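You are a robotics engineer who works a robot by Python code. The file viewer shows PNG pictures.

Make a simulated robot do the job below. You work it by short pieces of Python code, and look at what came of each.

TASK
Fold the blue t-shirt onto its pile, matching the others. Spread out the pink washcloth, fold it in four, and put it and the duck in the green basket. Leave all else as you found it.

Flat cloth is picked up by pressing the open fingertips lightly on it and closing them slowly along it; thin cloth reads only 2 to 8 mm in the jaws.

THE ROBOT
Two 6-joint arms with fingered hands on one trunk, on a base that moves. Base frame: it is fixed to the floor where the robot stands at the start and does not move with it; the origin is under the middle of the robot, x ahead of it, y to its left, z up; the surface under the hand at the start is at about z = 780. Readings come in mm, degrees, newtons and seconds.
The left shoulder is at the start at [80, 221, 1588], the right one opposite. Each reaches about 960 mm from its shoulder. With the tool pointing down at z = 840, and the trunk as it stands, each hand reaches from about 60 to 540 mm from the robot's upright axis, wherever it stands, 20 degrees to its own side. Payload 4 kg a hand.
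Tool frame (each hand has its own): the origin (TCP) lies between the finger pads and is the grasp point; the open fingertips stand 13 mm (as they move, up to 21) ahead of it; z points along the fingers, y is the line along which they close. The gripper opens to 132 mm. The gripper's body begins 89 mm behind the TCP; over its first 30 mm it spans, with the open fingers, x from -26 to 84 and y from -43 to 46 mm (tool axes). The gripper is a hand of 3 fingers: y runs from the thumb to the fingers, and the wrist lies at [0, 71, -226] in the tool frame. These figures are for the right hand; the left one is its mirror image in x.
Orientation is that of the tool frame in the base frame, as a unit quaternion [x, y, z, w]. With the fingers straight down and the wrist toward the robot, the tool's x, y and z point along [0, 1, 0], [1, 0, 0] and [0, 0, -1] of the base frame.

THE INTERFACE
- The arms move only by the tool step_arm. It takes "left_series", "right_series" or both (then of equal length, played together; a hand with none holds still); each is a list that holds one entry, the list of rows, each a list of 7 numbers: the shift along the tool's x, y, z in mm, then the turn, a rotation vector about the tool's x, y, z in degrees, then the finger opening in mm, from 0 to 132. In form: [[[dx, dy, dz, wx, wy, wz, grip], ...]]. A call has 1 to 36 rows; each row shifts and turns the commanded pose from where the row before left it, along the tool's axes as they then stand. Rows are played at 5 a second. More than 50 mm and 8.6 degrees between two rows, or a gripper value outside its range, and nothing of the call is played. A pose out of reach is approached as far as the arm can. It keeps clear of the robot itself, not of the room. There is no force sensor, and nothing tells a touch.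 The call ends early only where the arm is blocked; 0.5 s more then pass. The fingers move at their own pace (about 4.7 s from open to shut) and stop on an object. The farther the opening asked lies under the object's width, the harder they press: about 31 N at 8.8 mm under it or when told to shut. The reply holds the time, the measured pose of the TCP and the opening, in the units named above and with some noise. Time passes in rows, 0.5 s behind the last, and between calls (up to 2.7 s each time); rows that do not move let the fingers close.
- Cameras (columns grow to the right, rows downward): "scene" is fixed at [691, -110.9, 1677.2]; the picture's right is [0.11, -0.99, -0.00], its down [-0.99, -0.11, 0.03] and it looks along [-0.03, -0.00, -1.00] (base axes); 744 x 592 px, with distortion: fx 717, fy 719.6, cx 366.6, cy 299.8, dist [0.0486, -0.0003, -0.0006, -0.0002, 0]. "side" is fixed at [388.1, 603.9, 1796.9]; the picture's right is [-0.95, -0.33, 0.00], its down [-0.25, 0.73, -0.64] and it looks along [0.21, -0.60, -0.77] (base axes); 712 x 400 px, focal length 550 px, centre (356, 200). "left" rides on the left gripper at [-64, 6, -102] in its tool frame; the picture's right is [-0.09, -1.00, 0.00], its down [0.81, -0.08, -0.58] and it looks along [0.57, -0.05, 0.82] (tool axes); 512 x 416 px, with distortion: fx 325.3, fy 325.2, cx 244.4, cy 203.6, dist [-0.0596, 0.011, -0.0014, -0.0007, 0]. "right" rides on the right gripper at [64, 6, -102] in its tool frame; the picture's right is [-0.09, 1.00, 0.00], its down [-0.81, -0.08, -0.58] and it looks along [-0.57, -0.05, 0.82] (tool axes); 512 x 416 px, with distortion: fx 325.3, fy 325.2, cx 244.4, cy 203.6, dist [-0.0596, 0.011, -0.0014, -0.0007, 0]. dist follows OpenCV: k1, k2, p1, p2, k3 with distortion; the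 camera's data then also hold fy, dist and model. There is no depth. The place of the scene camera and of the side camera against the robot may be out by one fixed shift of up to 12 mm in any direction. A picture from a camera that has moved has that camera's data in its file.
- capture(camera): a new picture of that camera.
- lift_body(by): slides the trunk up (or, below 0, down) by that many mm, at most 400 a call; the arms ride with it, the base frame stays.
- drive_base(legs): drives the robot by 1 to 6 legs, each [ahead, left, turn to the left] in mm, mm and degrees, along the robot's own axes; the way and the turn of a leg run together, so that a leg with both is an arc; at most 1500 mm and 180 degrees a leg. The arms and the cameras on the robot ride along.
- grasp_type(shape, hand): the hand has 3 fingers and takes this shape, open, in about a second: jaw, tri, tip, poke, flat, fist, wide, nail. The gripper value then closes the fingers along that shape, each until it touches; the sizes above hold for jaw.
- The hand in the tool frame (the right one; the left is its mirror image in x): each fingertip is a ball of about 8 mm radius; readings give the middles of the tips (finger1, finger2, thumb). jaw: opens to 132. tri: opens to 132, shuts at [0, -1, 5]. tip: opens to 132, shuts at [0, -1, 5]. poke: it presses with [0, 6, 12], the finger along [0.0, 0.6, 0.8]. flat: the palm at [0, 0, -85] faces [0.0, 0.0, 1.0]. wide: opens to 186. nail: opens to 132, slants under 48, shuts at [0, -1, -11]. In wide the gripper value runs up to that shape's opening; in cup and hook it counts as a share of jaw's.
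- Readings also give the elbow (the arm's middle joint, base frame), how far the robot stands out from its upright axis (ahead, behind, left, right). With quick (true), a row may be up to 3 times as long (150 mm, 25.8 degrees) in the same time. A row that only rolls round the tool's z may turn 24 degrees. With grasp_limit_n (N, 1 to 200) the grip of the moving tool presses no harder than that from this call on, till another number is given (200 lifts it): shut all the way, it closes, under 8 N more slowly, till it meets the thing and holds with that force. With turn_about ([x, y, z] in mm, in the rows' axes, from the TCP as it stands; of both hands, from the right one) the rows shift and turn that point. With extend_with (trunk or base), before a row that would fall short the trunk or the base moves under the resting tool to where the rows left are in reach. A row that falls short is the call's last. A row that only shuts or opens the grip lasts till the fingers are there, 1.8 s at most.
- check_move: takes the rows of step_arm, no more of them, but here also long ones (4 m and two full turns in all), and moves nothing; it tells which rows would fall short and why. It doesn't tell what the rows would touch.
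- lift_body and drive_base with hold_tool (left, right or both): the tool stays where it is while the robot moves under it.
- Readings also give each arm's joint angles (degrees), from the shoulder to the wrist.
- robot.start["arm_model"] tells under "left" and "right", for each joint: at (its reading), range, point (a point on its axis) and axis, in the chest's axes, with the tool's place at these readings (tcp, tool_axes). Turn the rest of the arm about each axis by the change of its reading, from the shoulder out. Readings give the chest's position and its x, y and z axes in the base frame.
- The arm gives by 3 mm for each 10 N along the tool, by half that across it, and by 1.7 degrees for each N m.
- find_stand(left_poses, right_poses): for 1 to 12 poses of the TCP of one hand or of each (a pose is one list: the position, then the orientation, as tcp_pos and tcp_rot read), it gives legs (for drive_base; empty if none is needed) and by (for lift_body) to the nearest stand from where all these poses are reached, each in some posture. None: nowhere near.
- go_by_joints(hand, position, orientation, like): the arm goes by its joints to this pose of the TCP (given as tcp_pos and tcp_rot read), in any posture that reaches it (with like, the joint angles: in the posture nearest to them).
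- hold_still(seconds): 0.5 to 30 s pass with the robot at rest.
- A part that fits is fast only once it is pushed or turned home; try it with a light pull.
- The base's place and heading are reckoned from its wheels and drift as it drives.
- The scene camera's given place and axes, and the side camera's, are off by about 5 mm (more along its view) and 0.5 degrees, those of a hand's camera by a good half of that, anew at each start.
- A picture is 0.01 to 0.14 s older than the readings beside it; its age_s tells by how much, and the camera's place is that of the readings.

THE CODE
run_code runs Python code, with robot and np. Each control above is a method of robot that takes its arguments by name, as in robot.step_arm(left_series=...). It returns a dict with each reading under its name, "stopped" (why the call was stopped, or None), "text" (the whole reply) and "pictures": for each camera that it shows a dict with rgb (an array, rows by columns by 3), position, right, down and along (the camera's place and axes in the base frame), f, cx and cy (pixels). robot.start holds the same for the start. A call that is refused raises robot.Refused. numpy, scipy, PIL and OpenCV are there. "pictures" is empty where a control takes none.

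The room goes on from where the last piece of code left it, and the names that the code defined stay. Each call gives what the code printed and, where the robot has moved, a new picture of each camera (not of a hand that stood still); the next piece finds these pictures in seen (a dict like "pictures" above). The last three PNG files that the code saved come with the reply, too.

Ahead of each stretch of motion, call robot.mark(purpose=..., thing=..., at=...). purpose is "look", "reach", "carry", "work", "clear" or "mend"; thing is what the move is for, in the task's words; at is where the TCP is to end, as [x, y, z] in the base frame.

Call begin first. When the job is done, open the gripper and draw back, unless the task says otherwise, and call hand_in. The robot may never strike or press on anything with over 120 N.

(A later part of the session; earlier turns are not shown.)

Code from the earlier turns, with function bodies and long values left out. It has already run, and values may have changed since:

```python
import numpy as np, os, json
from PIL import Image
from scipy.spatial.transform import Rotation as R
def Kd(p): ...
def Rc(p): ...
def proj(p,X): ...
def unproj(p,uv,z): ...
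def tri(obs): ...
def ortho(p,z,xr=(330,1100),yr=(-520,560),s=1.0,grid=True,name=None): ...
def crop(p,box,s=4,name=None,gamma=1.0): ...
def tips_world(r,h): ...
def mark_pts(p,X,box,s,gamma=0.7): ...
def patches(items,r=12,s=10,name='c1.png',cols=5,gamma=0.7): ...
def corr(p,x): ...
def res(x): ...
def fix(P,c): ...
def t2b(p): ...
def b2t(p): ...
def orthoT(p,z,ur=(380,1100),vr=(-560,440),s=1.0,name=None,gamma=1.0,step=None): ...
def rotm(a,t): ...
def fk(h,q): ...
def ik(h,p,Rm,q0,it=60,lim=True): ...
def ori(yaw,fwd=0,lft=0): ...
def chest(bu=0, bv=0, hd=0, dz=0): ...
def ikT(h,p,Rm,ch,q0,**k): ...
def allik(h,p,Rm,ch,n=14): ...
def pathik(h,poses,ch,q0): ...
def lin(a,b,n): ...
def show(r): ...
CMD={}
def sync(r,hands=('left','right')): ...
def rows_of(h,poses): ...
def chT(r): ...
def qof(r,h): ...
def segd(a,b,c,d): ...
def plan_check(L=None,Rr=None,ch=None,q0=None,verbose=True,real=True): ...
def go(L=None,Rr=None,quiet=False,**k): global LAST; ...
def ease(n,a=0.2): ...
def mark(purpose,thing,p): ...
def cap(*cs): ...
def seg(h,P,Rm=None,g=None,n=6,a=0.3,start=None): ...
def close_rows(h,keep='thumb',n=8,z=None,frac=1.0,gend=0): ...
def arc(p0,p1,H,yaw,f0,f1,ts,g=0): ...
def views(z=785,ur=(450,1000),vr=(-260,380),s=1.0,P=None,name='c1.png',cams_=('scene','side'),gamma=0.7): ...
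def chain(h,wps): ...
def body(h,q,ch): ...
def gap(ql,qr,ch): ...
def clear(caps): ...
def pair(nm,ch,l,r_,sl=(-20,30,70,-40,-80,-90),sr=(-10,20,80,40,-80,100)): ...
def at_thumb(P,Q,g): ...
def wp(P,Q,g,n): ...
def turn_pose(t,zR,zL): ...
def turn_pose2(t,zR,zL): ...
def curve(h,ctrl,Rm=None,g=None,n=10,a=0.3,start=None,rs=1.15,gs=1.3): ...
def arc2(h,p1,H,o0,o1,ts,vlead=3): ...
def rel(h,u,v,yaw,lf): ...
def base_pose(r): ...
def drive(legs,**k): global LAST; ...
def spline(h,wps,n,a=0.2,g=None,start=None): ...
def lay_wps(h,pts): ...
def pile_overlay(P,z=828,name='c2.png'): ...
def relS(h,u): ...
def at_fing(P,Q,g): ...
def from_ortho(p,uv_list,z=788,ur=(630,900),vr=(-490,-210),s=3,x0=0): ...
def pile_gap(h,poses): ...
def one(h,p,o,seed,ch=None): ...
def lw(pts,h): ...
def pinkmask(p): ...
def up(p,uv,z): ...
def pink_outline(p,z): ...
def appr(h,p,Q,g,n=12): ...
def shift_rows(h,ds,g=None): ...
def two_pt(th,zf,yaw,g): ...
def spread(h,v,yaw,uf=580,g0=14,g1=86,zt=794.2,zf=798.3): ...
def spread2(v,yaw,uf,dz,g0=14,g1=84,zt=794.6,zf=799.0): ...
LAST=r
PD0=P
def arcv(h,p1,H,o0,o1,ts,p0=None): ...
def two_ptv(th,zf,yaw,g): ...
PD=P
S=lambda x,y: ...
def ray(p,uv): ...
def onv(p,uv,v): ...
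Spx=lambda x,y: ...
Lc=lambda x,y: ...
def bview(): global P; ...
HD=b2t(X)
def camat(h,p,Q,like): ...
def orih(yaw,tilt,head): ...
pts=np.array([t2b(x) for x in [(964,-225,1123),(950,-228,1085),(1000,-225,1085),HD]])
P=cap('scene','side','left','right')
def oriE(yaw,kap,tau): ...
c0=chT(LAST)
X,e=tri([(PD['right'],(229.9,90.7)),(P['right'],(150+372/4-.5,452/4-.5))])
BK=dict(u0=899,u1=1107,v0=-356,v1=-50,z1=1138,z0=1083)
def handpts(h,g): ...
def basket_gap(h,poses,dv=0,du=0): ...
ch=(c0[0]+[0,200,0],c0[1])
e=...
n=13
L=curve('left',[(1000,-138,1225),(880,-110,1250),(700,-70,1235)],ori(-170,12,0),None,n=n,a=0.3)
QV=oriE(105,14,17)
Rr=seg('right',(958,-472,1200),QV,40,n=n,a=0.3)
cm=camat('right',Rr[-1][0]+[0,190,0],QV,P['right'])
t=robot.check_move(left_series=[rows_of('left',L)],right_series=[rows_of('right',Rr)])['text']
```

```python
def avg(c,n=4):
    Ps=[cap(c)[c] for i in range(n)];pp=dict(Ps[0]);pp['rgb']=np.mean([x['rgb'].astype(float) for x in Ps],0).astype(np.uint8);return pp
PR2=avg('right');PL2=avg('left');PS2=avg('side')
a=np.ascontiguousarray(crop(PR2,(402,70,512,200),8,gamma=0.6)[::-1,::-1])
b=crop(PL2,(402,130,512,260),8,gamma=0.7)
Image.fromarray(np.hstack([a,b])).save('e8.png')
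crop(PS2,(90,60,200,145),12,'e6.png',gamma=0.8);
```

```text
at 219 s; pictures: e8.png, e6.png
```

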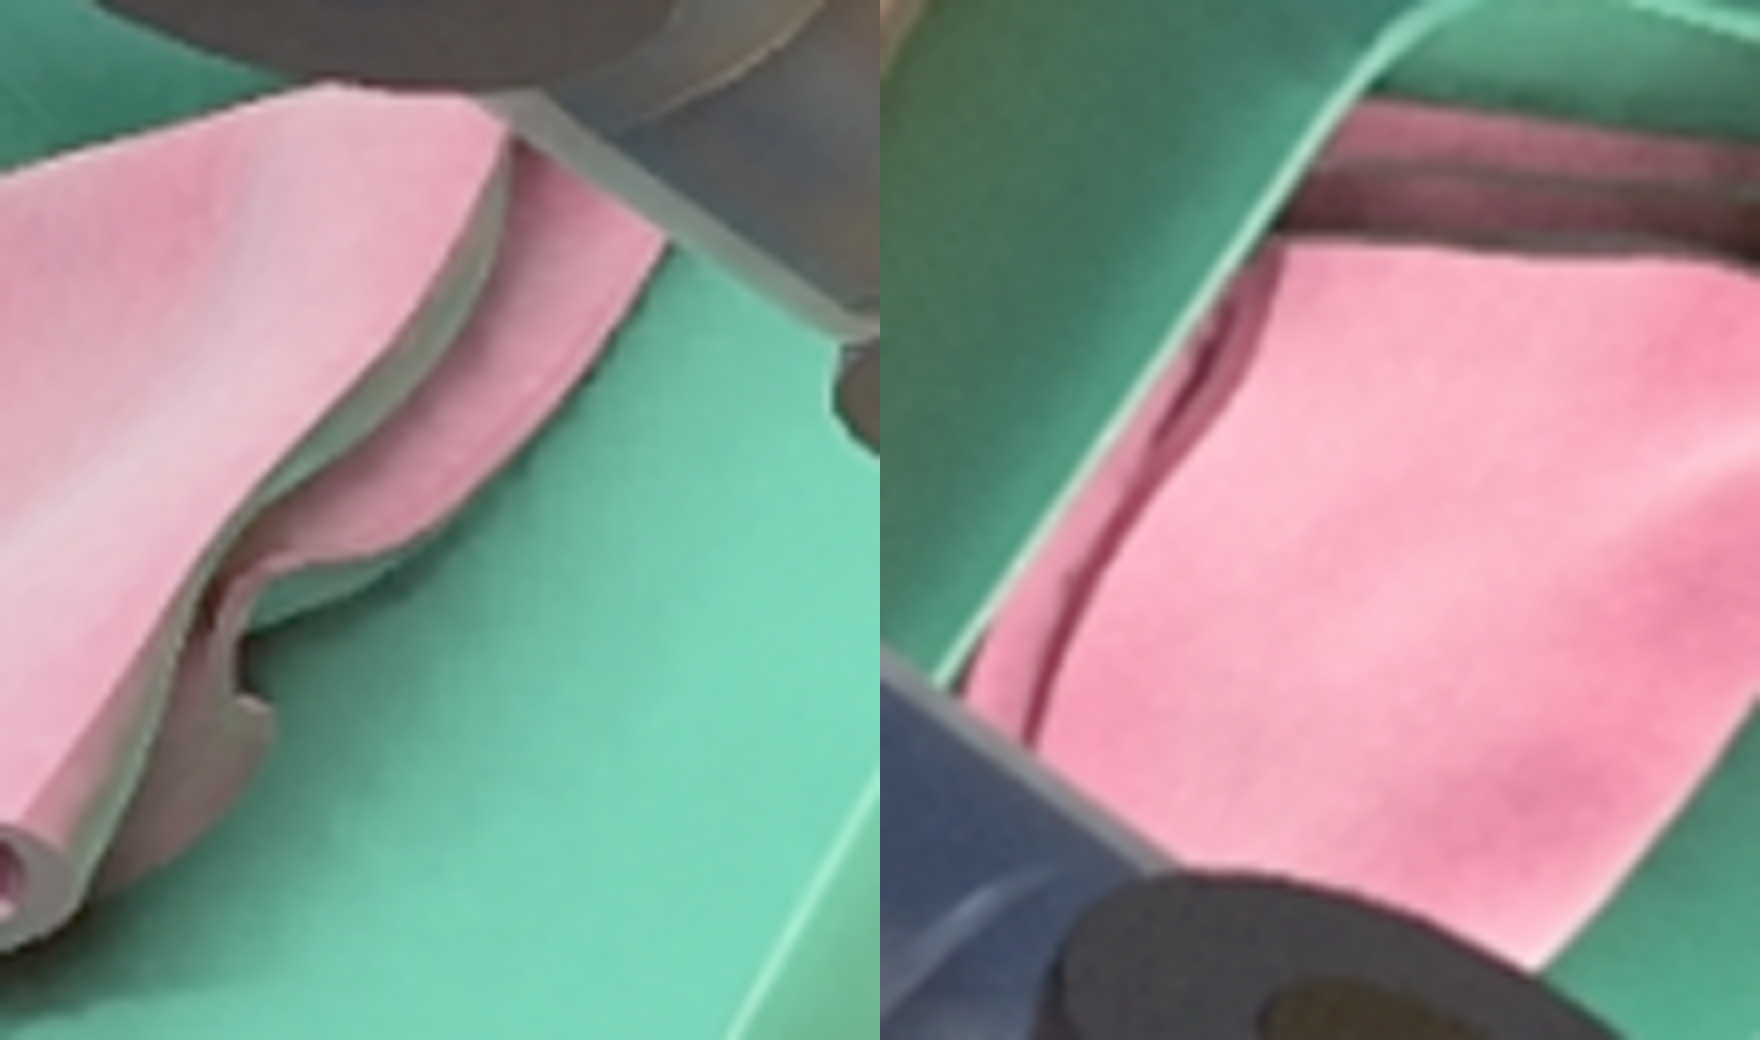

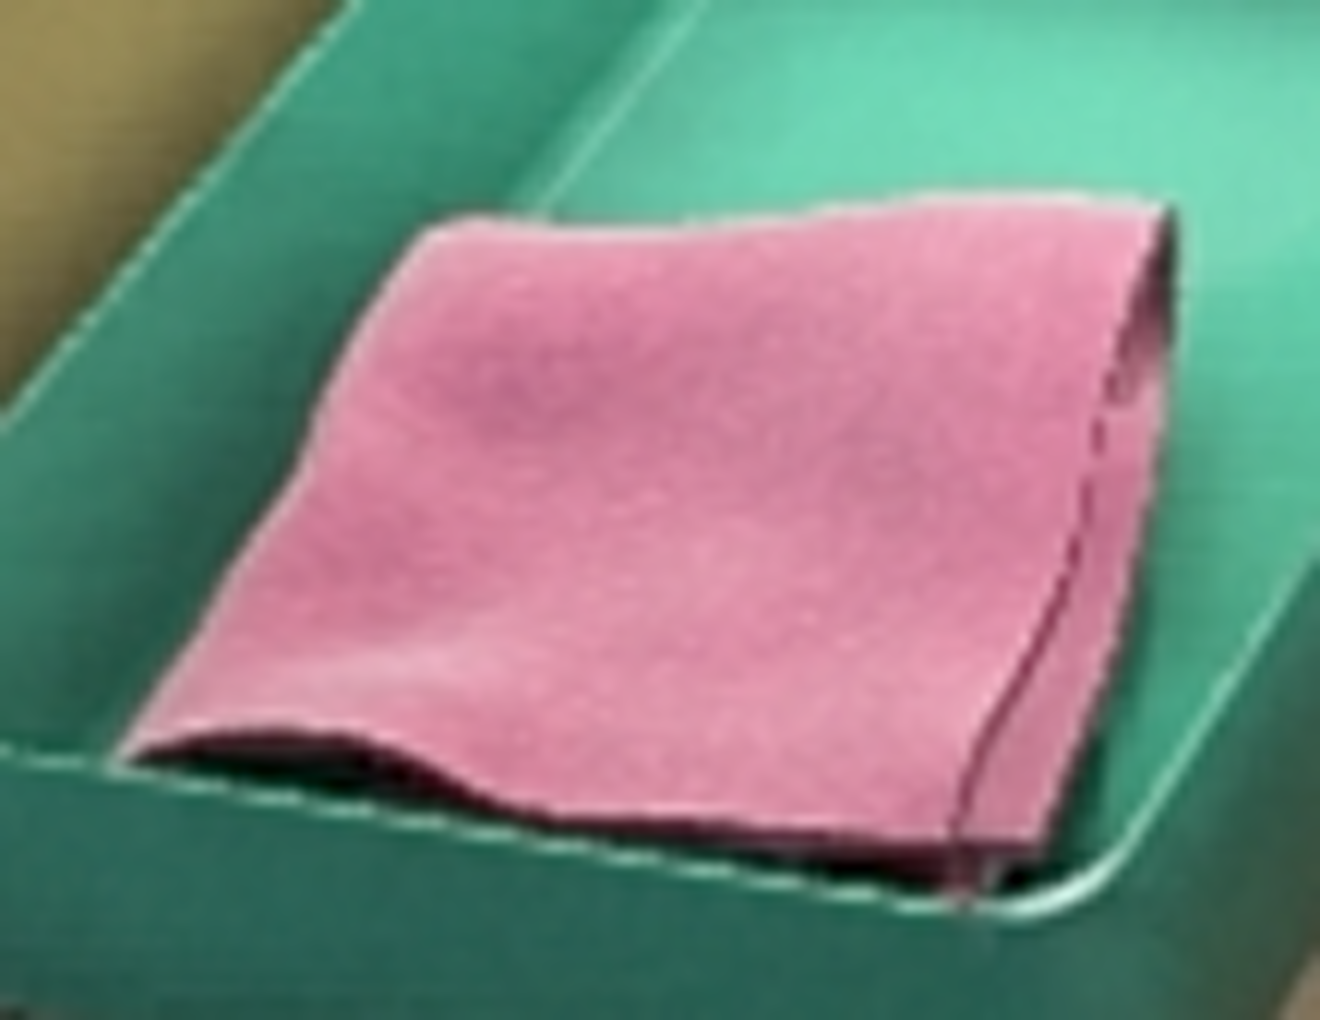

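```python
Image.fromarray(np.hstack([orthoT(PL2,1088,(900,1120),(-260,-40),4,None,0.8),orthoT(PR2,1088,(900,1120),(-260,-40),4,None,0.7)])).save('e9.png')
print(b2t(PL2['position']),b2t(PR2['position']))
Ra=lambda x,y:(512-x/8-.5,200-y/8-.5)
for nm,xy in [('tip',(262,712)),('arch top',(262,570)),('floor contact far',(440,535)),('curl near',(130,890))]:
    print(nm,up(PR2,Ra(*xy),1086),onv(PR2,Ra(*xy),-210))
```

```text
[ 661.5   -6.4 1332.2] [ 873.6 -508.4 1276. ]
tip [1001.2 -194.2 1086. ] [ 994.8 -210.  1095.6]
arch top [1022.6 -173.6 1086. ] [1006.4 -210.  1106.7]
floor contact far [1027.4 -201.7 1086. ] [1023.3 -210.  1091.1]
curl near [ 977.4 -195.  1086. ] [ 972.4 -210.  1095.1]
at 219 s; pictures: e9.png
```

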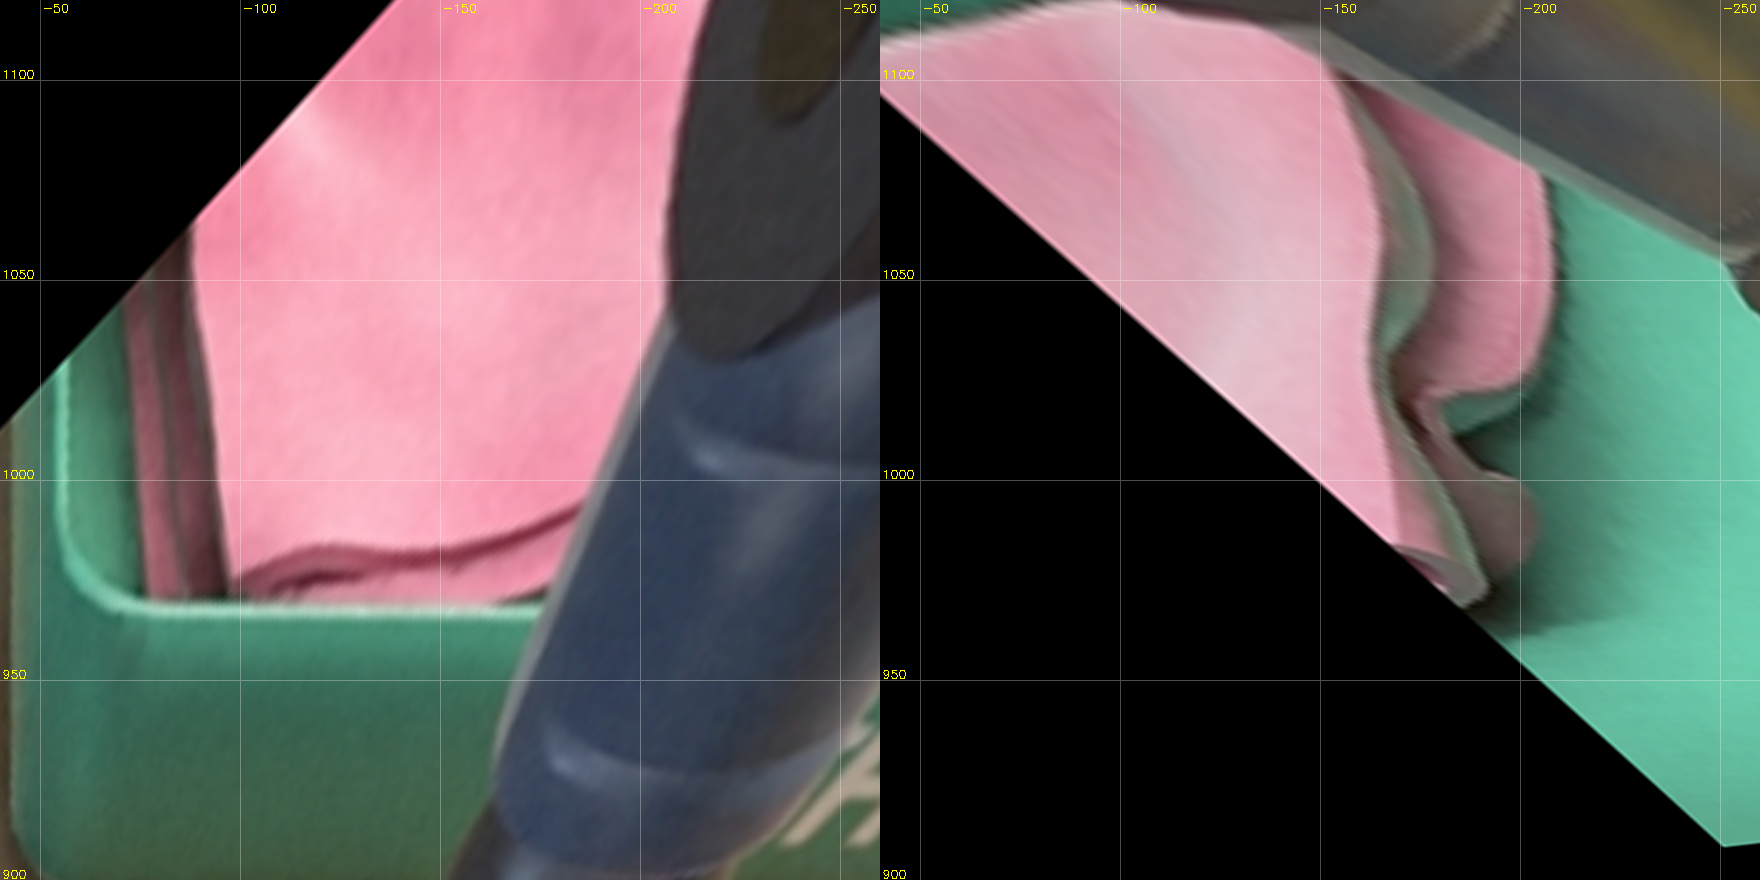

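```python
mark('mend','pink washcloth',CMD['right'][0]+[0,190,0])
r=drive([[0,190,0]])
assert not r['stopped']
z0=LAST['chest position'][2]
r=robot.lift_body(by=-100,hold_tool='right');LAST=r;print(r['stopped'],r['chest position'],r['clock'])
CMD['left'][0]=CMD['left'][0]+[0,0,r['chest position'][2]-z0]
for h in CMD: print(h,b2t(r[h+'_tcp_pos']),b2t(r[h+'_tcp_pos'])-CMD[h][0])
PR3=avg('right')
Image.fromarray(np.hstack([orthoT(PR3,1088,(900,1120),(-370,-60),4,None,0.9)])).save('e9.png')
Image.fromarray(np.ascontiguousarray(crop(PR3,(130,0,460,230),5,gamma=0.9)[::-1,::-1])).save('e8.png')
```

```text
t 220.7 stopped None base [137.7, -1.0, 6.9] chest [142.5, 8.7, 1471.8]
left T [ 698.6  125.2 1234.5] w 34.6 tips [[-12.6, 25.7, 4.4], [12.1, 25.6, 5.0], [-0.1, -27.1, 3.7]] q [-15.5, 25.5, 0.0, 129.4, -19.2, -104.6, -167.2]
right T [ 958.  -277.6 1200.2] w 41.3 tips [[12.3, 27.6, 5.2], [-11.9, 28.0, 5.4], [-0.3, -29.0, 3.6]] q [4.3, 59.8, 0.0, 55.5, -20.2, -92.3, -106.2]
base T [136.7 -16.6   0. ] 0.40000000000000036 cmd [ 697.4  119.7 1235. ] [ 958.2 -280.5 1200. ]
None [143.1, 0.7, 1371.5] 223.0
left [ 698.2  120.1 1135.6] [0.8 0.4 0.9]
right [ 957.8 -282.  1199.7] [-0.4 -1.6 -0.3]
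at 223 s; pictures: scene, right, left, side, e9.png, e8.png
```

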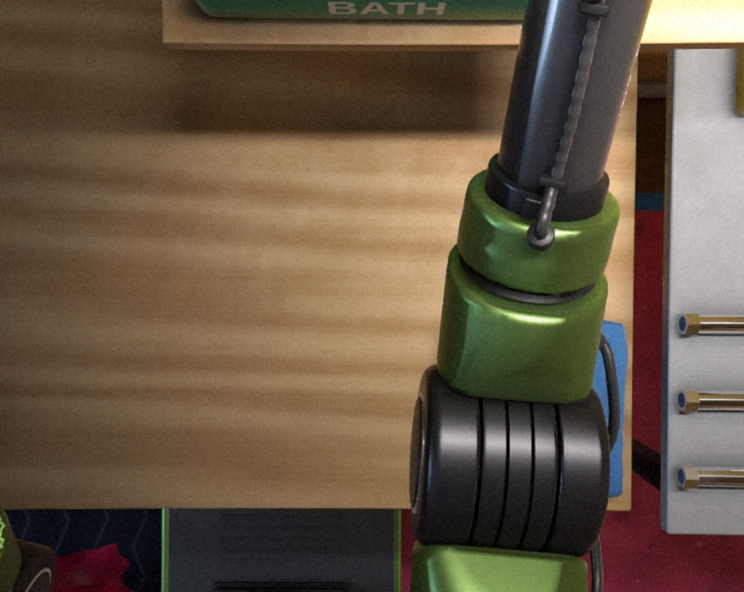

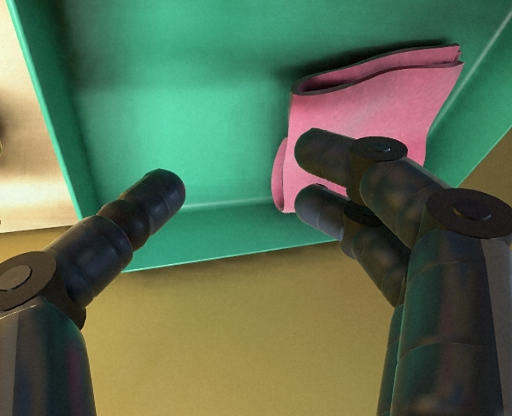

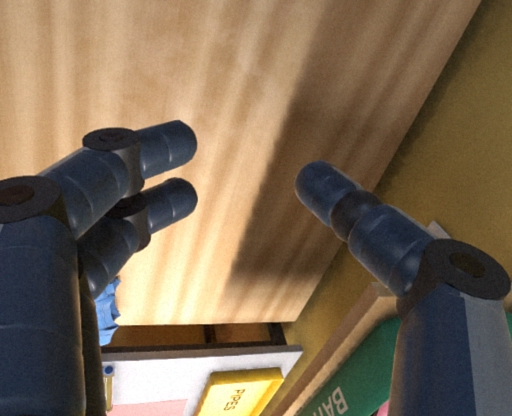

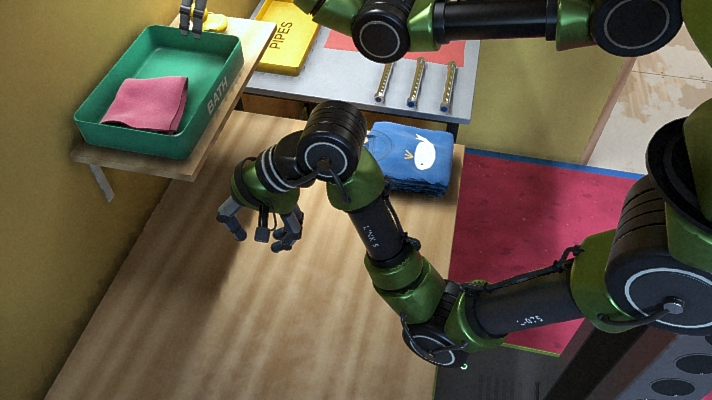

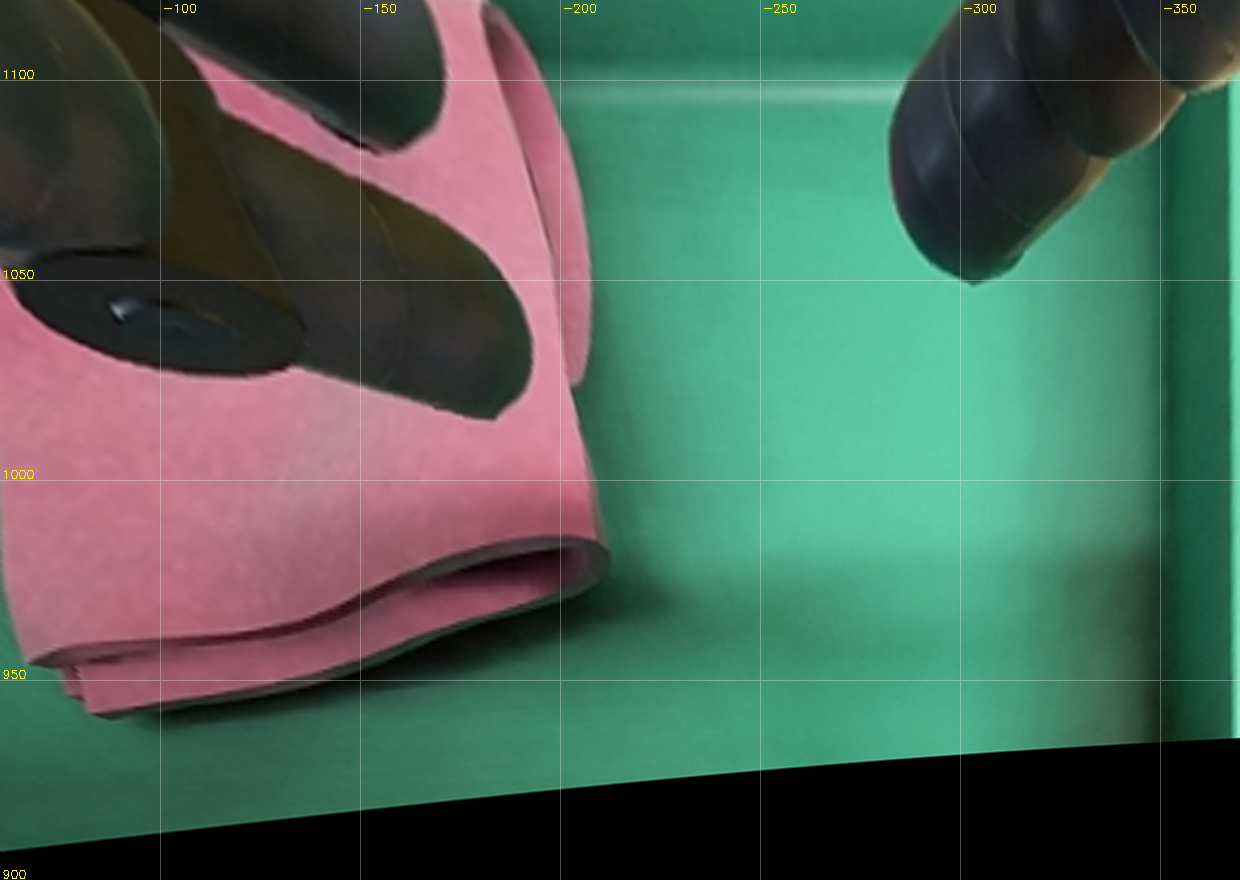

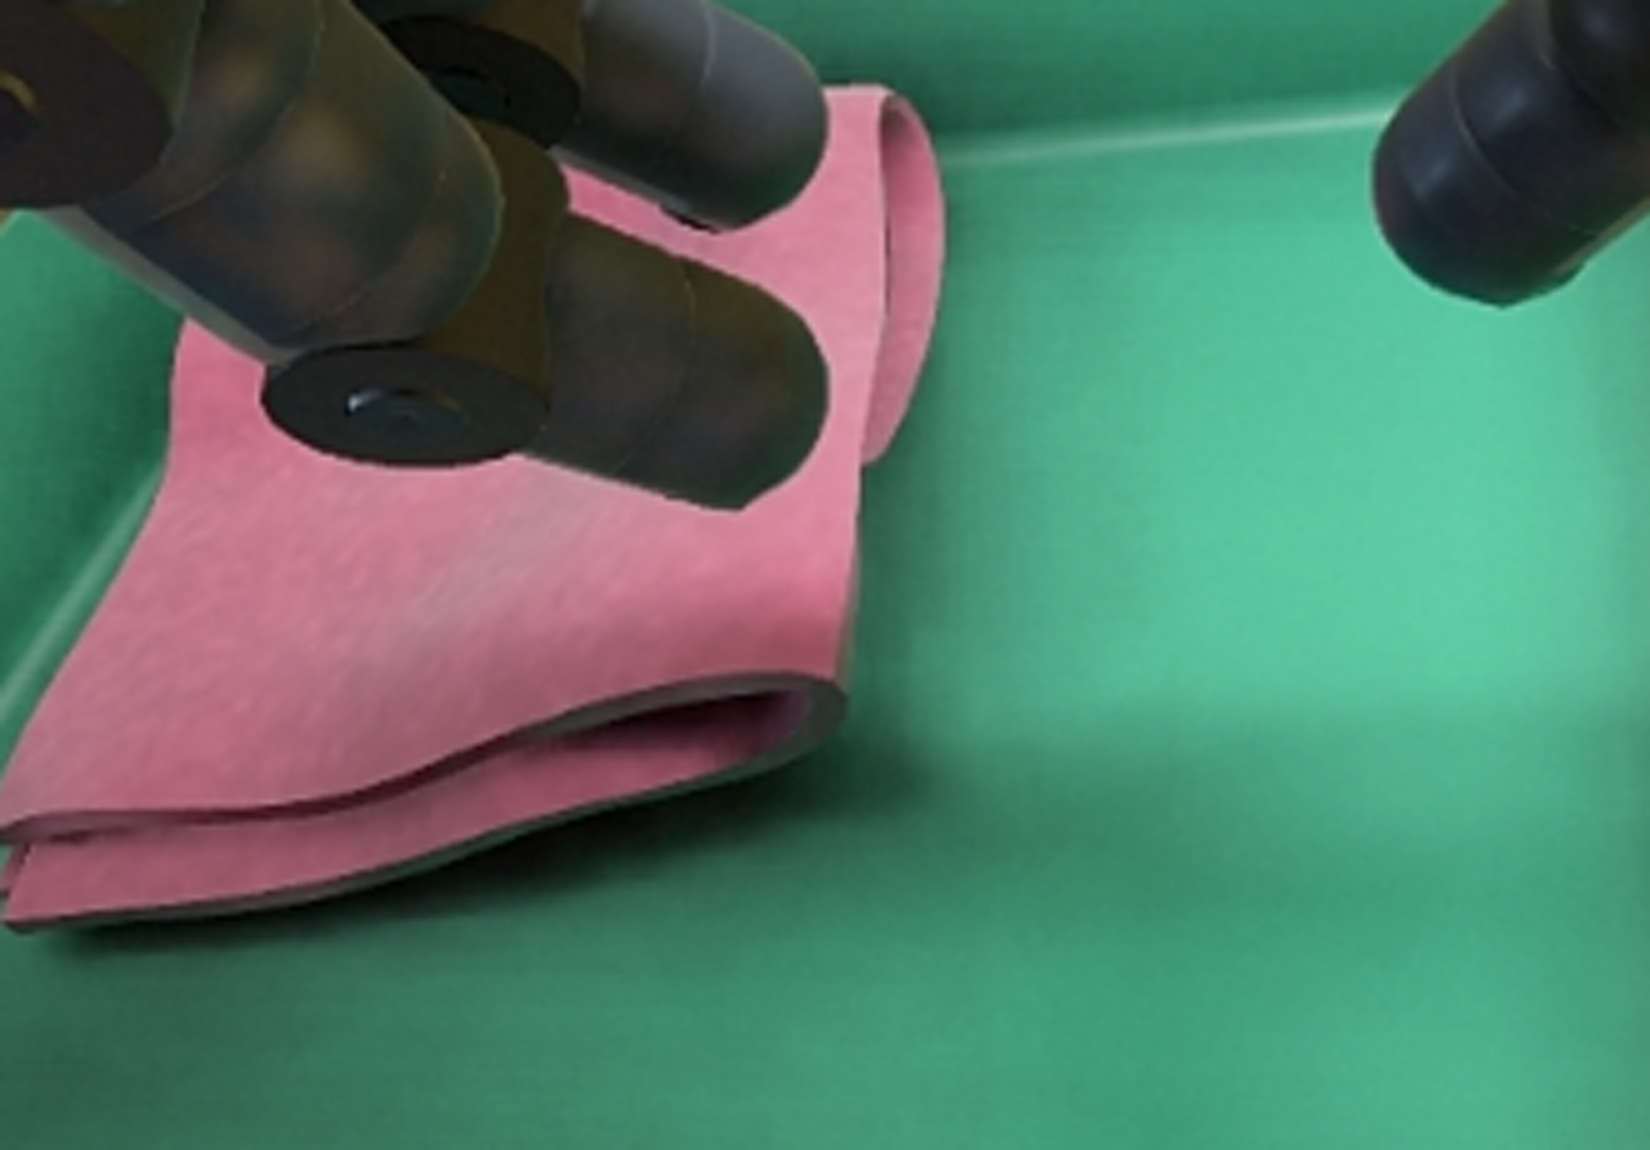

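```python
sync(LAST,('right',));CMD['right'][2]=40
from scipy.optimize import brentq
def edgepose(pf,zt,yaw,tau,g):
    """near finger centre at pf, thumb centre at height zt"""
    fN=np.array([12,8+g/2,5.2]);tH=np.array([0,-9-g/2,4.3])
    k=brentq(lambda k:(oriE(yaw,k,tau)@(fN-tH))[2]-(pf[2]-zt),0,60)
    Q=oriE(yaw,k,tau);return np.array(pf,float)-Q@fN,Q,k
g=35;tau=28;yawE=96
pf=np.array([1030,-173,1104.8])
pE,QE,kE=edgepose(pf,1093.2,yawE,tau,g)
print(pE,kE,'thumb',pE+QE@np.array([0,-9-g/2,4.3]),'far finger',pE+QE@np.array([-12,8+g/2,5.2]))
Rr=curve('right',[(990,-245,1190),pE+[-2,-2,55],pE+[0,-1,12]],QE,g,n=10,a=0.3)
Rr+=[(pE+[0,-0.5,4],QE,g),(pE.copy(),QE,g)]
q=plan_check(Rr=Rr,real=False);print(basket_gap('right',Rr))
t=robot.check_move(right_series=[rows_of('right',Rr)])['text'];print(t)
```

```text
[1041.  -199.5 1105.8] 19.8380139517173 thumb [1045.5 -222.8 1093.2] far finger [1051.5 -174.6 1115.4]
right n 12 ikerr 0.1 qmin [  -1.8   69.4   18.7  -21.4  -99.  -108.1] qmax [  4.   76.8  53.  -20.3 -72.4 -77.4] dq 5 {'shelf': -22, 'box': 534, 'table': 328} step 21.6 2.8
arm-arm 224 at row 11
{'cam': 23, 'floor': 9, 'body': 61, 'tip': 44, 'mid': 51, 'knuckle': 59}
every row is in reach
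right fingertips at the last pose, as now bent (base frame): [[1043.0, -54.0, 1105.0], [1064.0, -53.0, 1116.0], [1065.0, -106.0, 1092.0]]
at 223 s; pictures: scene, side
```

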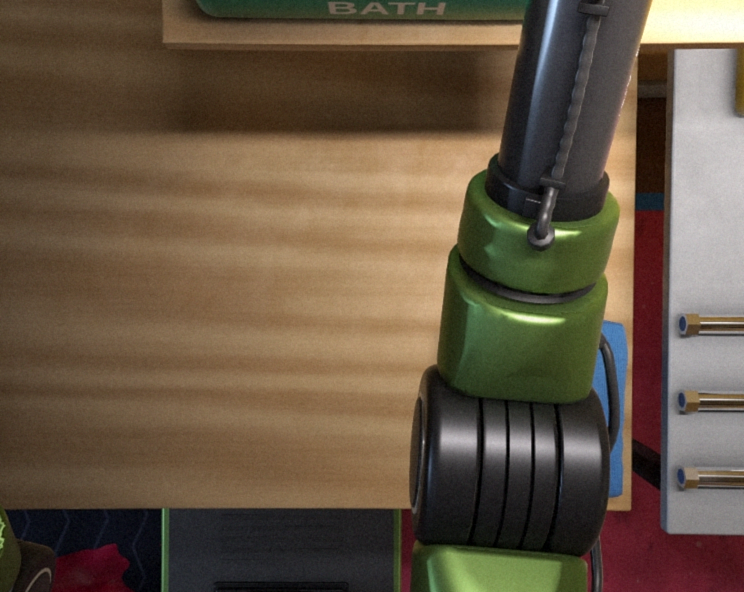

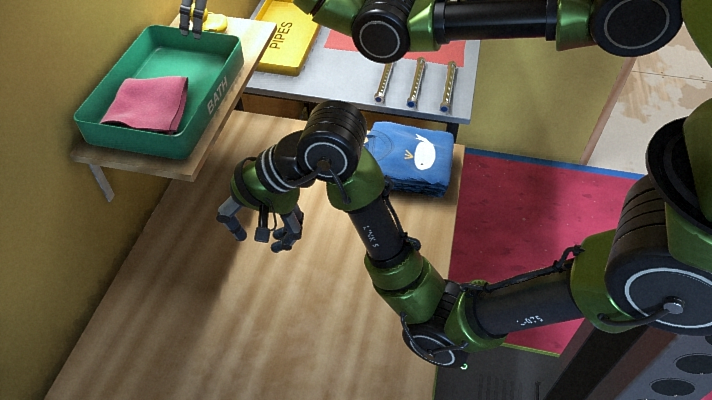

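```python
mark('mend','pink washcloth',pE)
go(Rr=Rr)
print([b2t(t).round(1) for t in tips_world(LAST,'right')])
def rview(name='f1.png'):
    global P
    P=cap('side','right')
    Image.fromarray(np.hstack([np.ascontiguousarray(crop(P['right'],(0,0,512,416),2,gamma=0.75)[::-1,::-1]),crop(P['side'],(70,10,250,176),5,gamma=0.7)[np.minimum(np.arange(832),829)]])).save(name)
rview()
```

```text
t 226.0 stopped None chest z 1371.5
  right T [1044.  -199.6 1107.4] err [ 3.  -0.1  1.6] rot [-0.2  0.1  0. ] w 35.7 [[11.7, 26.0, 4.4], [-11.9, 25.7, 4.8], [-0.1, -26.4, 4.4]] q [ -1.9  76.6  19.7 -21.6 -73.1 -77.5]
[array([1032.9, -172.9, 1107.3]), array([1054.2, -174.6, 1117.3]), array([1048.6, -222.8, 1094.9])]
at 226 s; pictures: scene, right, side, f1.png
```

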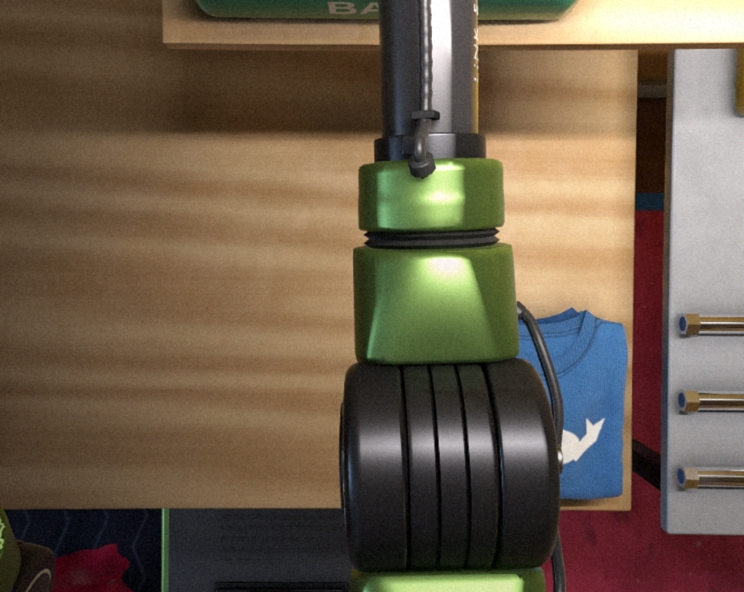

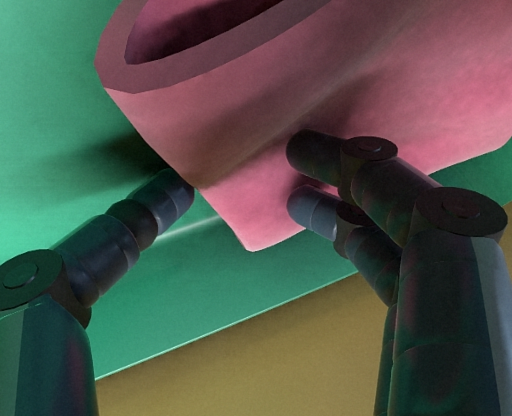

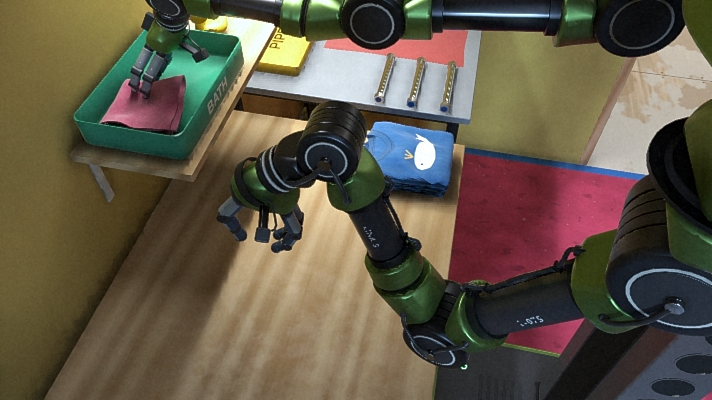

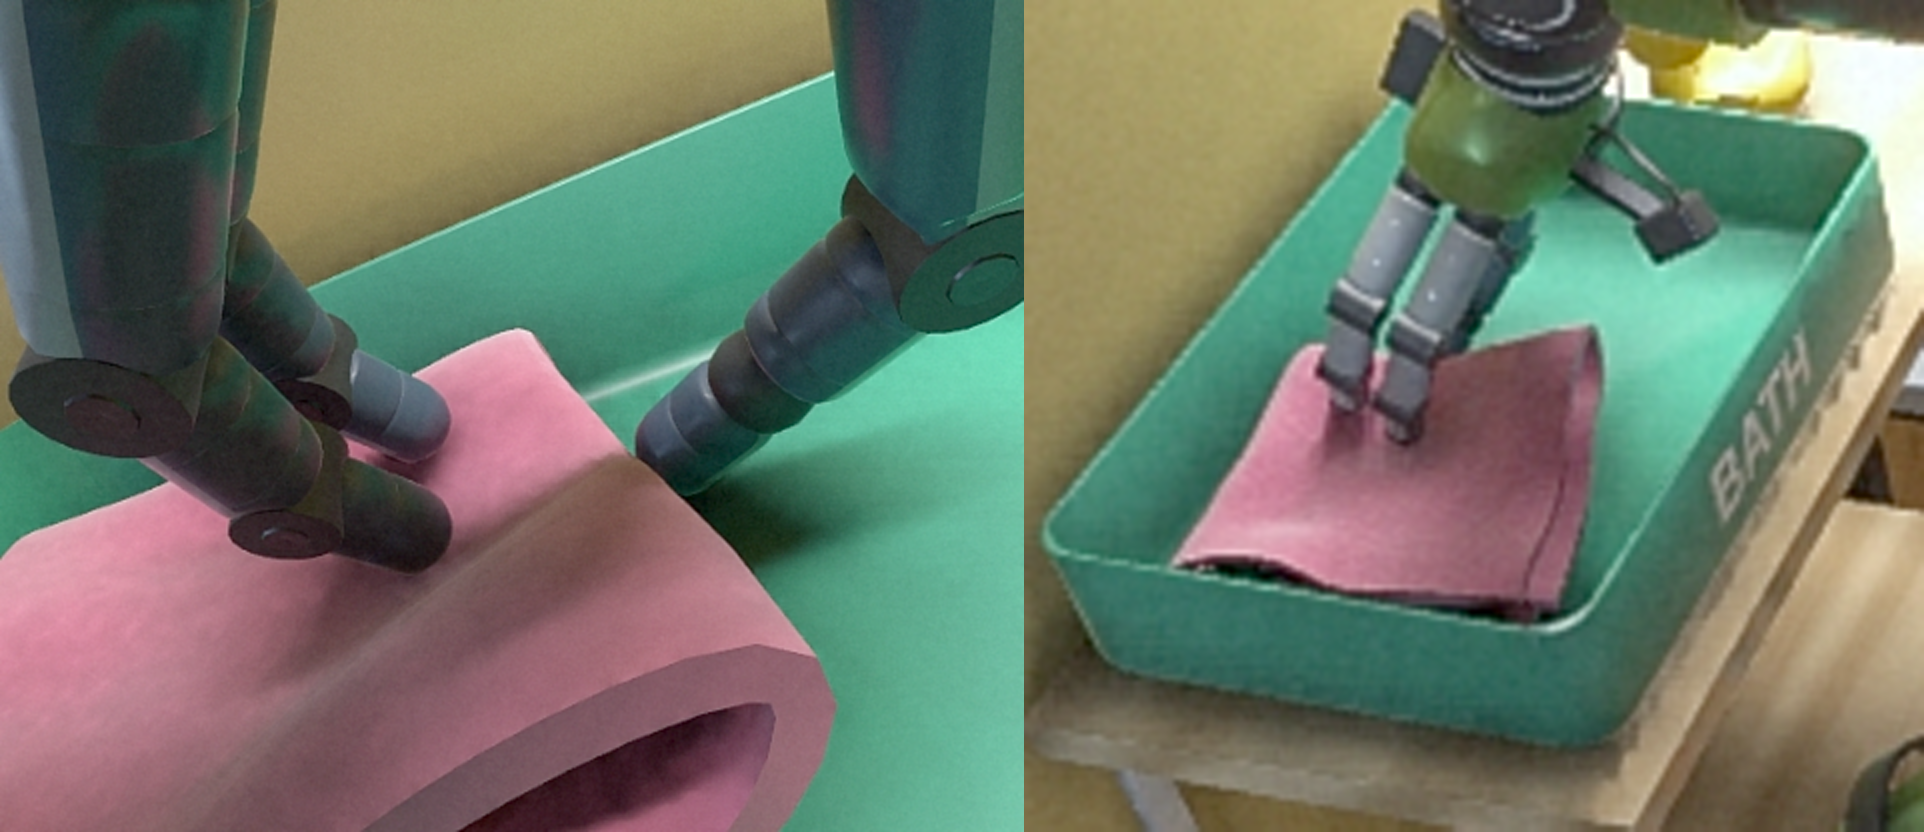

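```python
Rr=[]
for i,(g_,k,ta) in enumerate([(35,22.5,28),(31,24.5,28.3),(27,27,28.6),(23,29.5,29),(19,31,29.3),(15,32,29.5),(11,32,29.5),(7,32,29.5),(3,32,29.5),(0,32,29.5),(0,32,29.5)]):
    Q=oriE(yawE-min(i,5)*0.6,k,ta);ge=max(g_,8)
    p=pf+[0,0,0.1*i]-Q@np.array([12,8+ge/2,5.2]);Rr.append((p,Q,g_))
    print(g_,p.round(1),(p+Q@np.array([0,-9-ge/2,4.3])).round(1))
q=plan_check(Rr=Rr,real=False);print(basket_gap('right',Rr))
t=robot.check_move(right_series=[rows_of('right',Rr)])['text'];print(t)
assert t.startswith('every row') and basket_gap('right',Rr)['cam']>10
go(Rr=Rr,grasp_limit_n=15)
print([b2t(t).round(1) for t in tips_world(LAST,'right')])
rview()
```

```text
35 [1041.  -199.5 1104.5] [1045.4 -222.2 1090.8]
31 [1040.5 -197.8 1104.5] [1044.5 -218.2 1090.9]
27 [1040.  -196.1 1104.4] [1043.6 -214.2 1090.8]
23 [1039.6 -194.4 1104.5] [1042.8 -210.2 1091.2]
19 [1039.2 -192.8 1105.1] [1042.2 -206.6 1092.4]
15 [1038.9 -191.2 1105.9] [1041.6 -203.1 1094. ]
11 [1038.8 -189.5 1107.1] [1041.4 -199.7 1096.2]
7 [1038.7 -188.3 1108. ] [1041.3 -197.2 1097.9]
3 [1038.7 -188.3 1108.1] [1041.3 -197.2 1098. ]
0 [1038.7 -188.3 1108.2] [1041.3 -197.2 1098.1]
0 [1038.7 -188.3 1108.3] [1041.3 -197.2 1098.2]
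right n 11 ikerr 1034.2 qmin [  -7.9   79.8    2.  -152.1 -115.   -76.8] qmax [  6.6 109.6  12.1  -3.6 -61.2 172. ] dq 220 {'shelf': -22, 'box': 492, 'table': 320} step 2.1 2.7
arm-arm 215 at row 6
{'cam': 14, 'floor': 2, 'body': 52, 'tip': 44, 'mid': 51, 'knuckle': 59}
every row is in reach
right fingertips at the last pose, as now bent (base frame): [[1041.0, -44.0, 1113.0], [1063.0, -48.0, 1123.0], [1059.0, -90.0, 1091.0]]
t 228.5 stopped None chest z 1371.5
  right T [1040.3 -189.1 1108.6] err [ 1.6 -0.8  0.3] rot [ 0.  -0.1 -0. ] w 12.9 [[12.5, 11.3, 3.8], [-12.0, 11.8, 5.0], [0.8, -7.3, 0.5]] q [  0.3  70.7  30.9 -10.  -78.3 -75.5]
[array([1030.5, -175. , 1106.5]), array([1052.7, -179.2, 1116.2]), array([1040.1, -194.8, 1104. ])]
at 229 s; pictures: scene, right, side, f1.png
```

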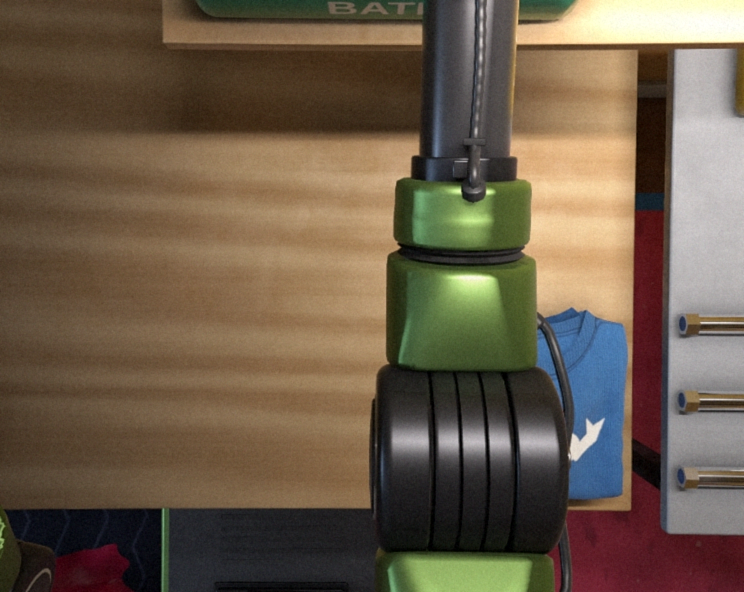

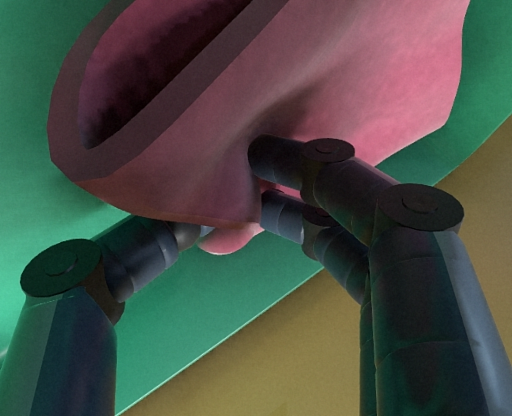

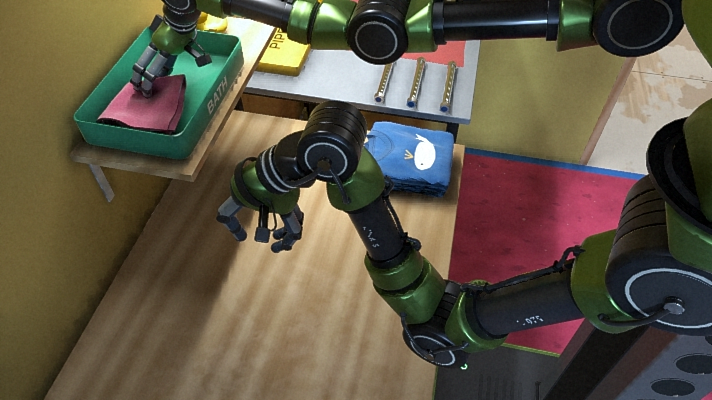

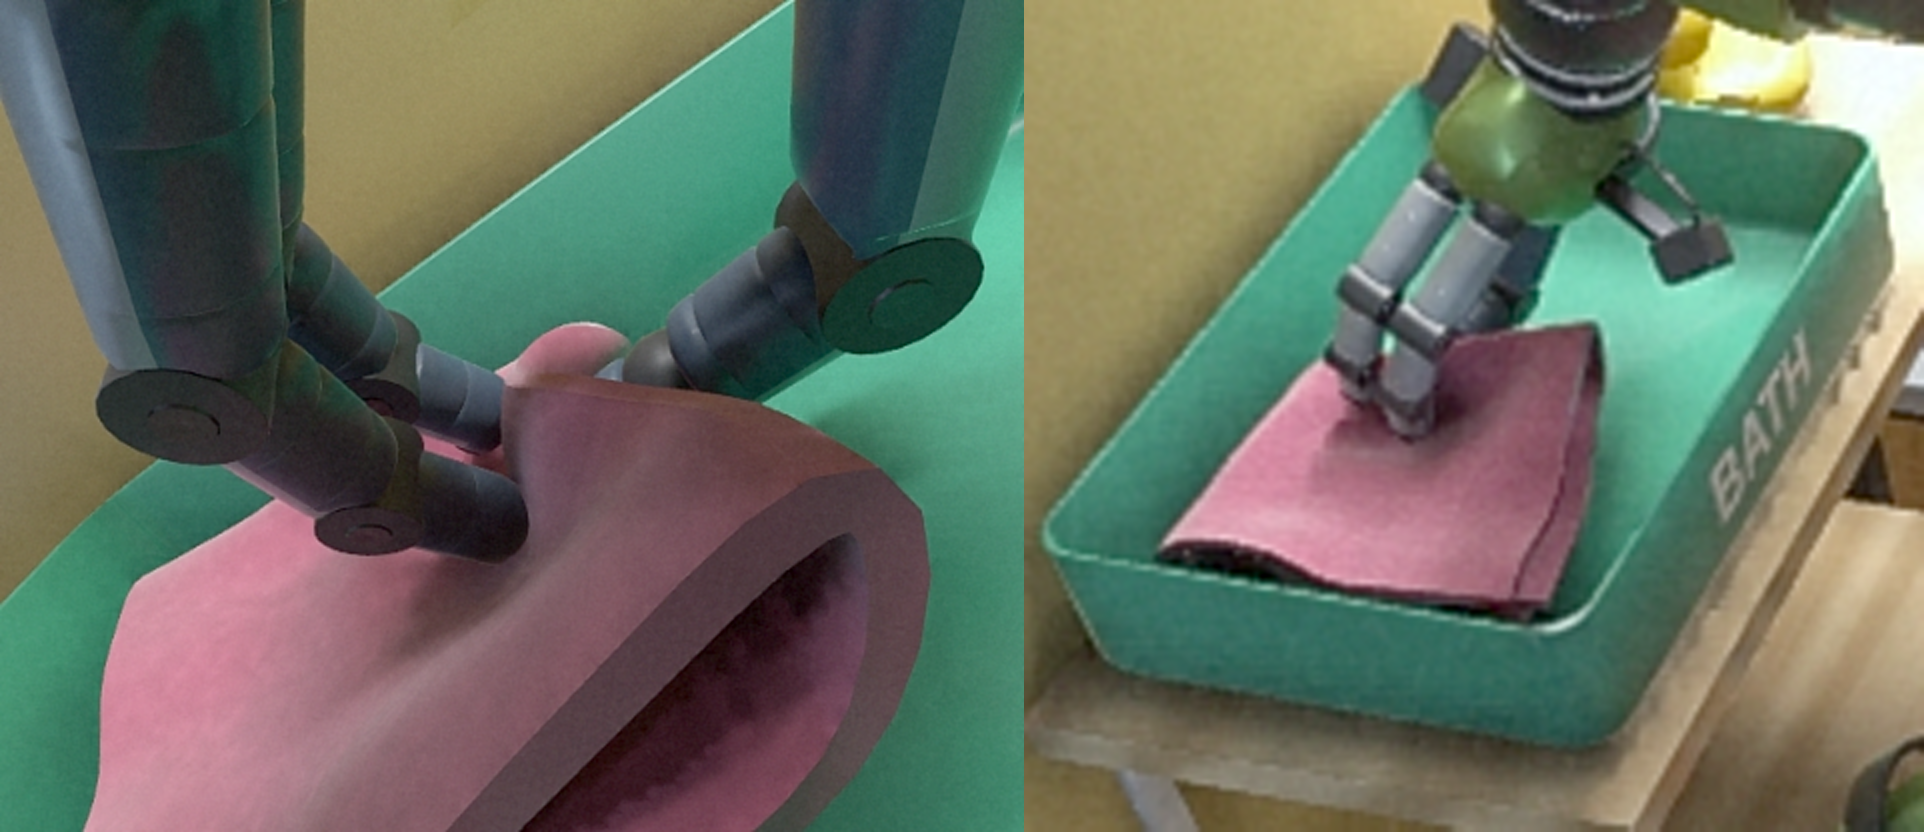

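```python
p0=CMD['right'][0].copy();Qc=CMD['right'][1]
Rr=curve('right',[p0+[0,0,20],p0+[-12,6,52]],oriE(93,28,28),0,n=7,a=0.3)
print(basket_gap('right',Rr))
t=robot.check_move(right_series=[rows_of('right',Rr)])['text'];print(t)
assert t.startswith('every row') and basket_gap('right',Rr)['cam']>10
go(Rr=Rr)
rview()
crop(avg('side'),(90,45,210,145),11,'f2.png',gamma=0.6);
```

```text
{'cam': 16, 'floor': 9, 'body': 55, 'tip': 44, 'mid': 51, 'knuckle': 66}
every row is in reach
right fingertips at the last pose, as now bent (base frame): [[1030.0, -53.0, 1157.0], [1051.0, -54.0, 1167.0], [1042.0, -71.0, 1156.0]]
t 231.0 stopped None chest z 1371.4
  right T [1026.9 -182.3 1159.6] err [ 0.2 -0.  -0.7] rot [ 0.1  0.1 -0.3] w 9.4 [[12.5, 11.3, 3.8], [-12.0, 11.8, 5.0], [0.8, -7.3, 0.5]] q [ -1.3  71.1  39.6 -13.9 -88.6 -77.7]
at 231 s; pictures: scene, right, side, f1.png, f2.png
```

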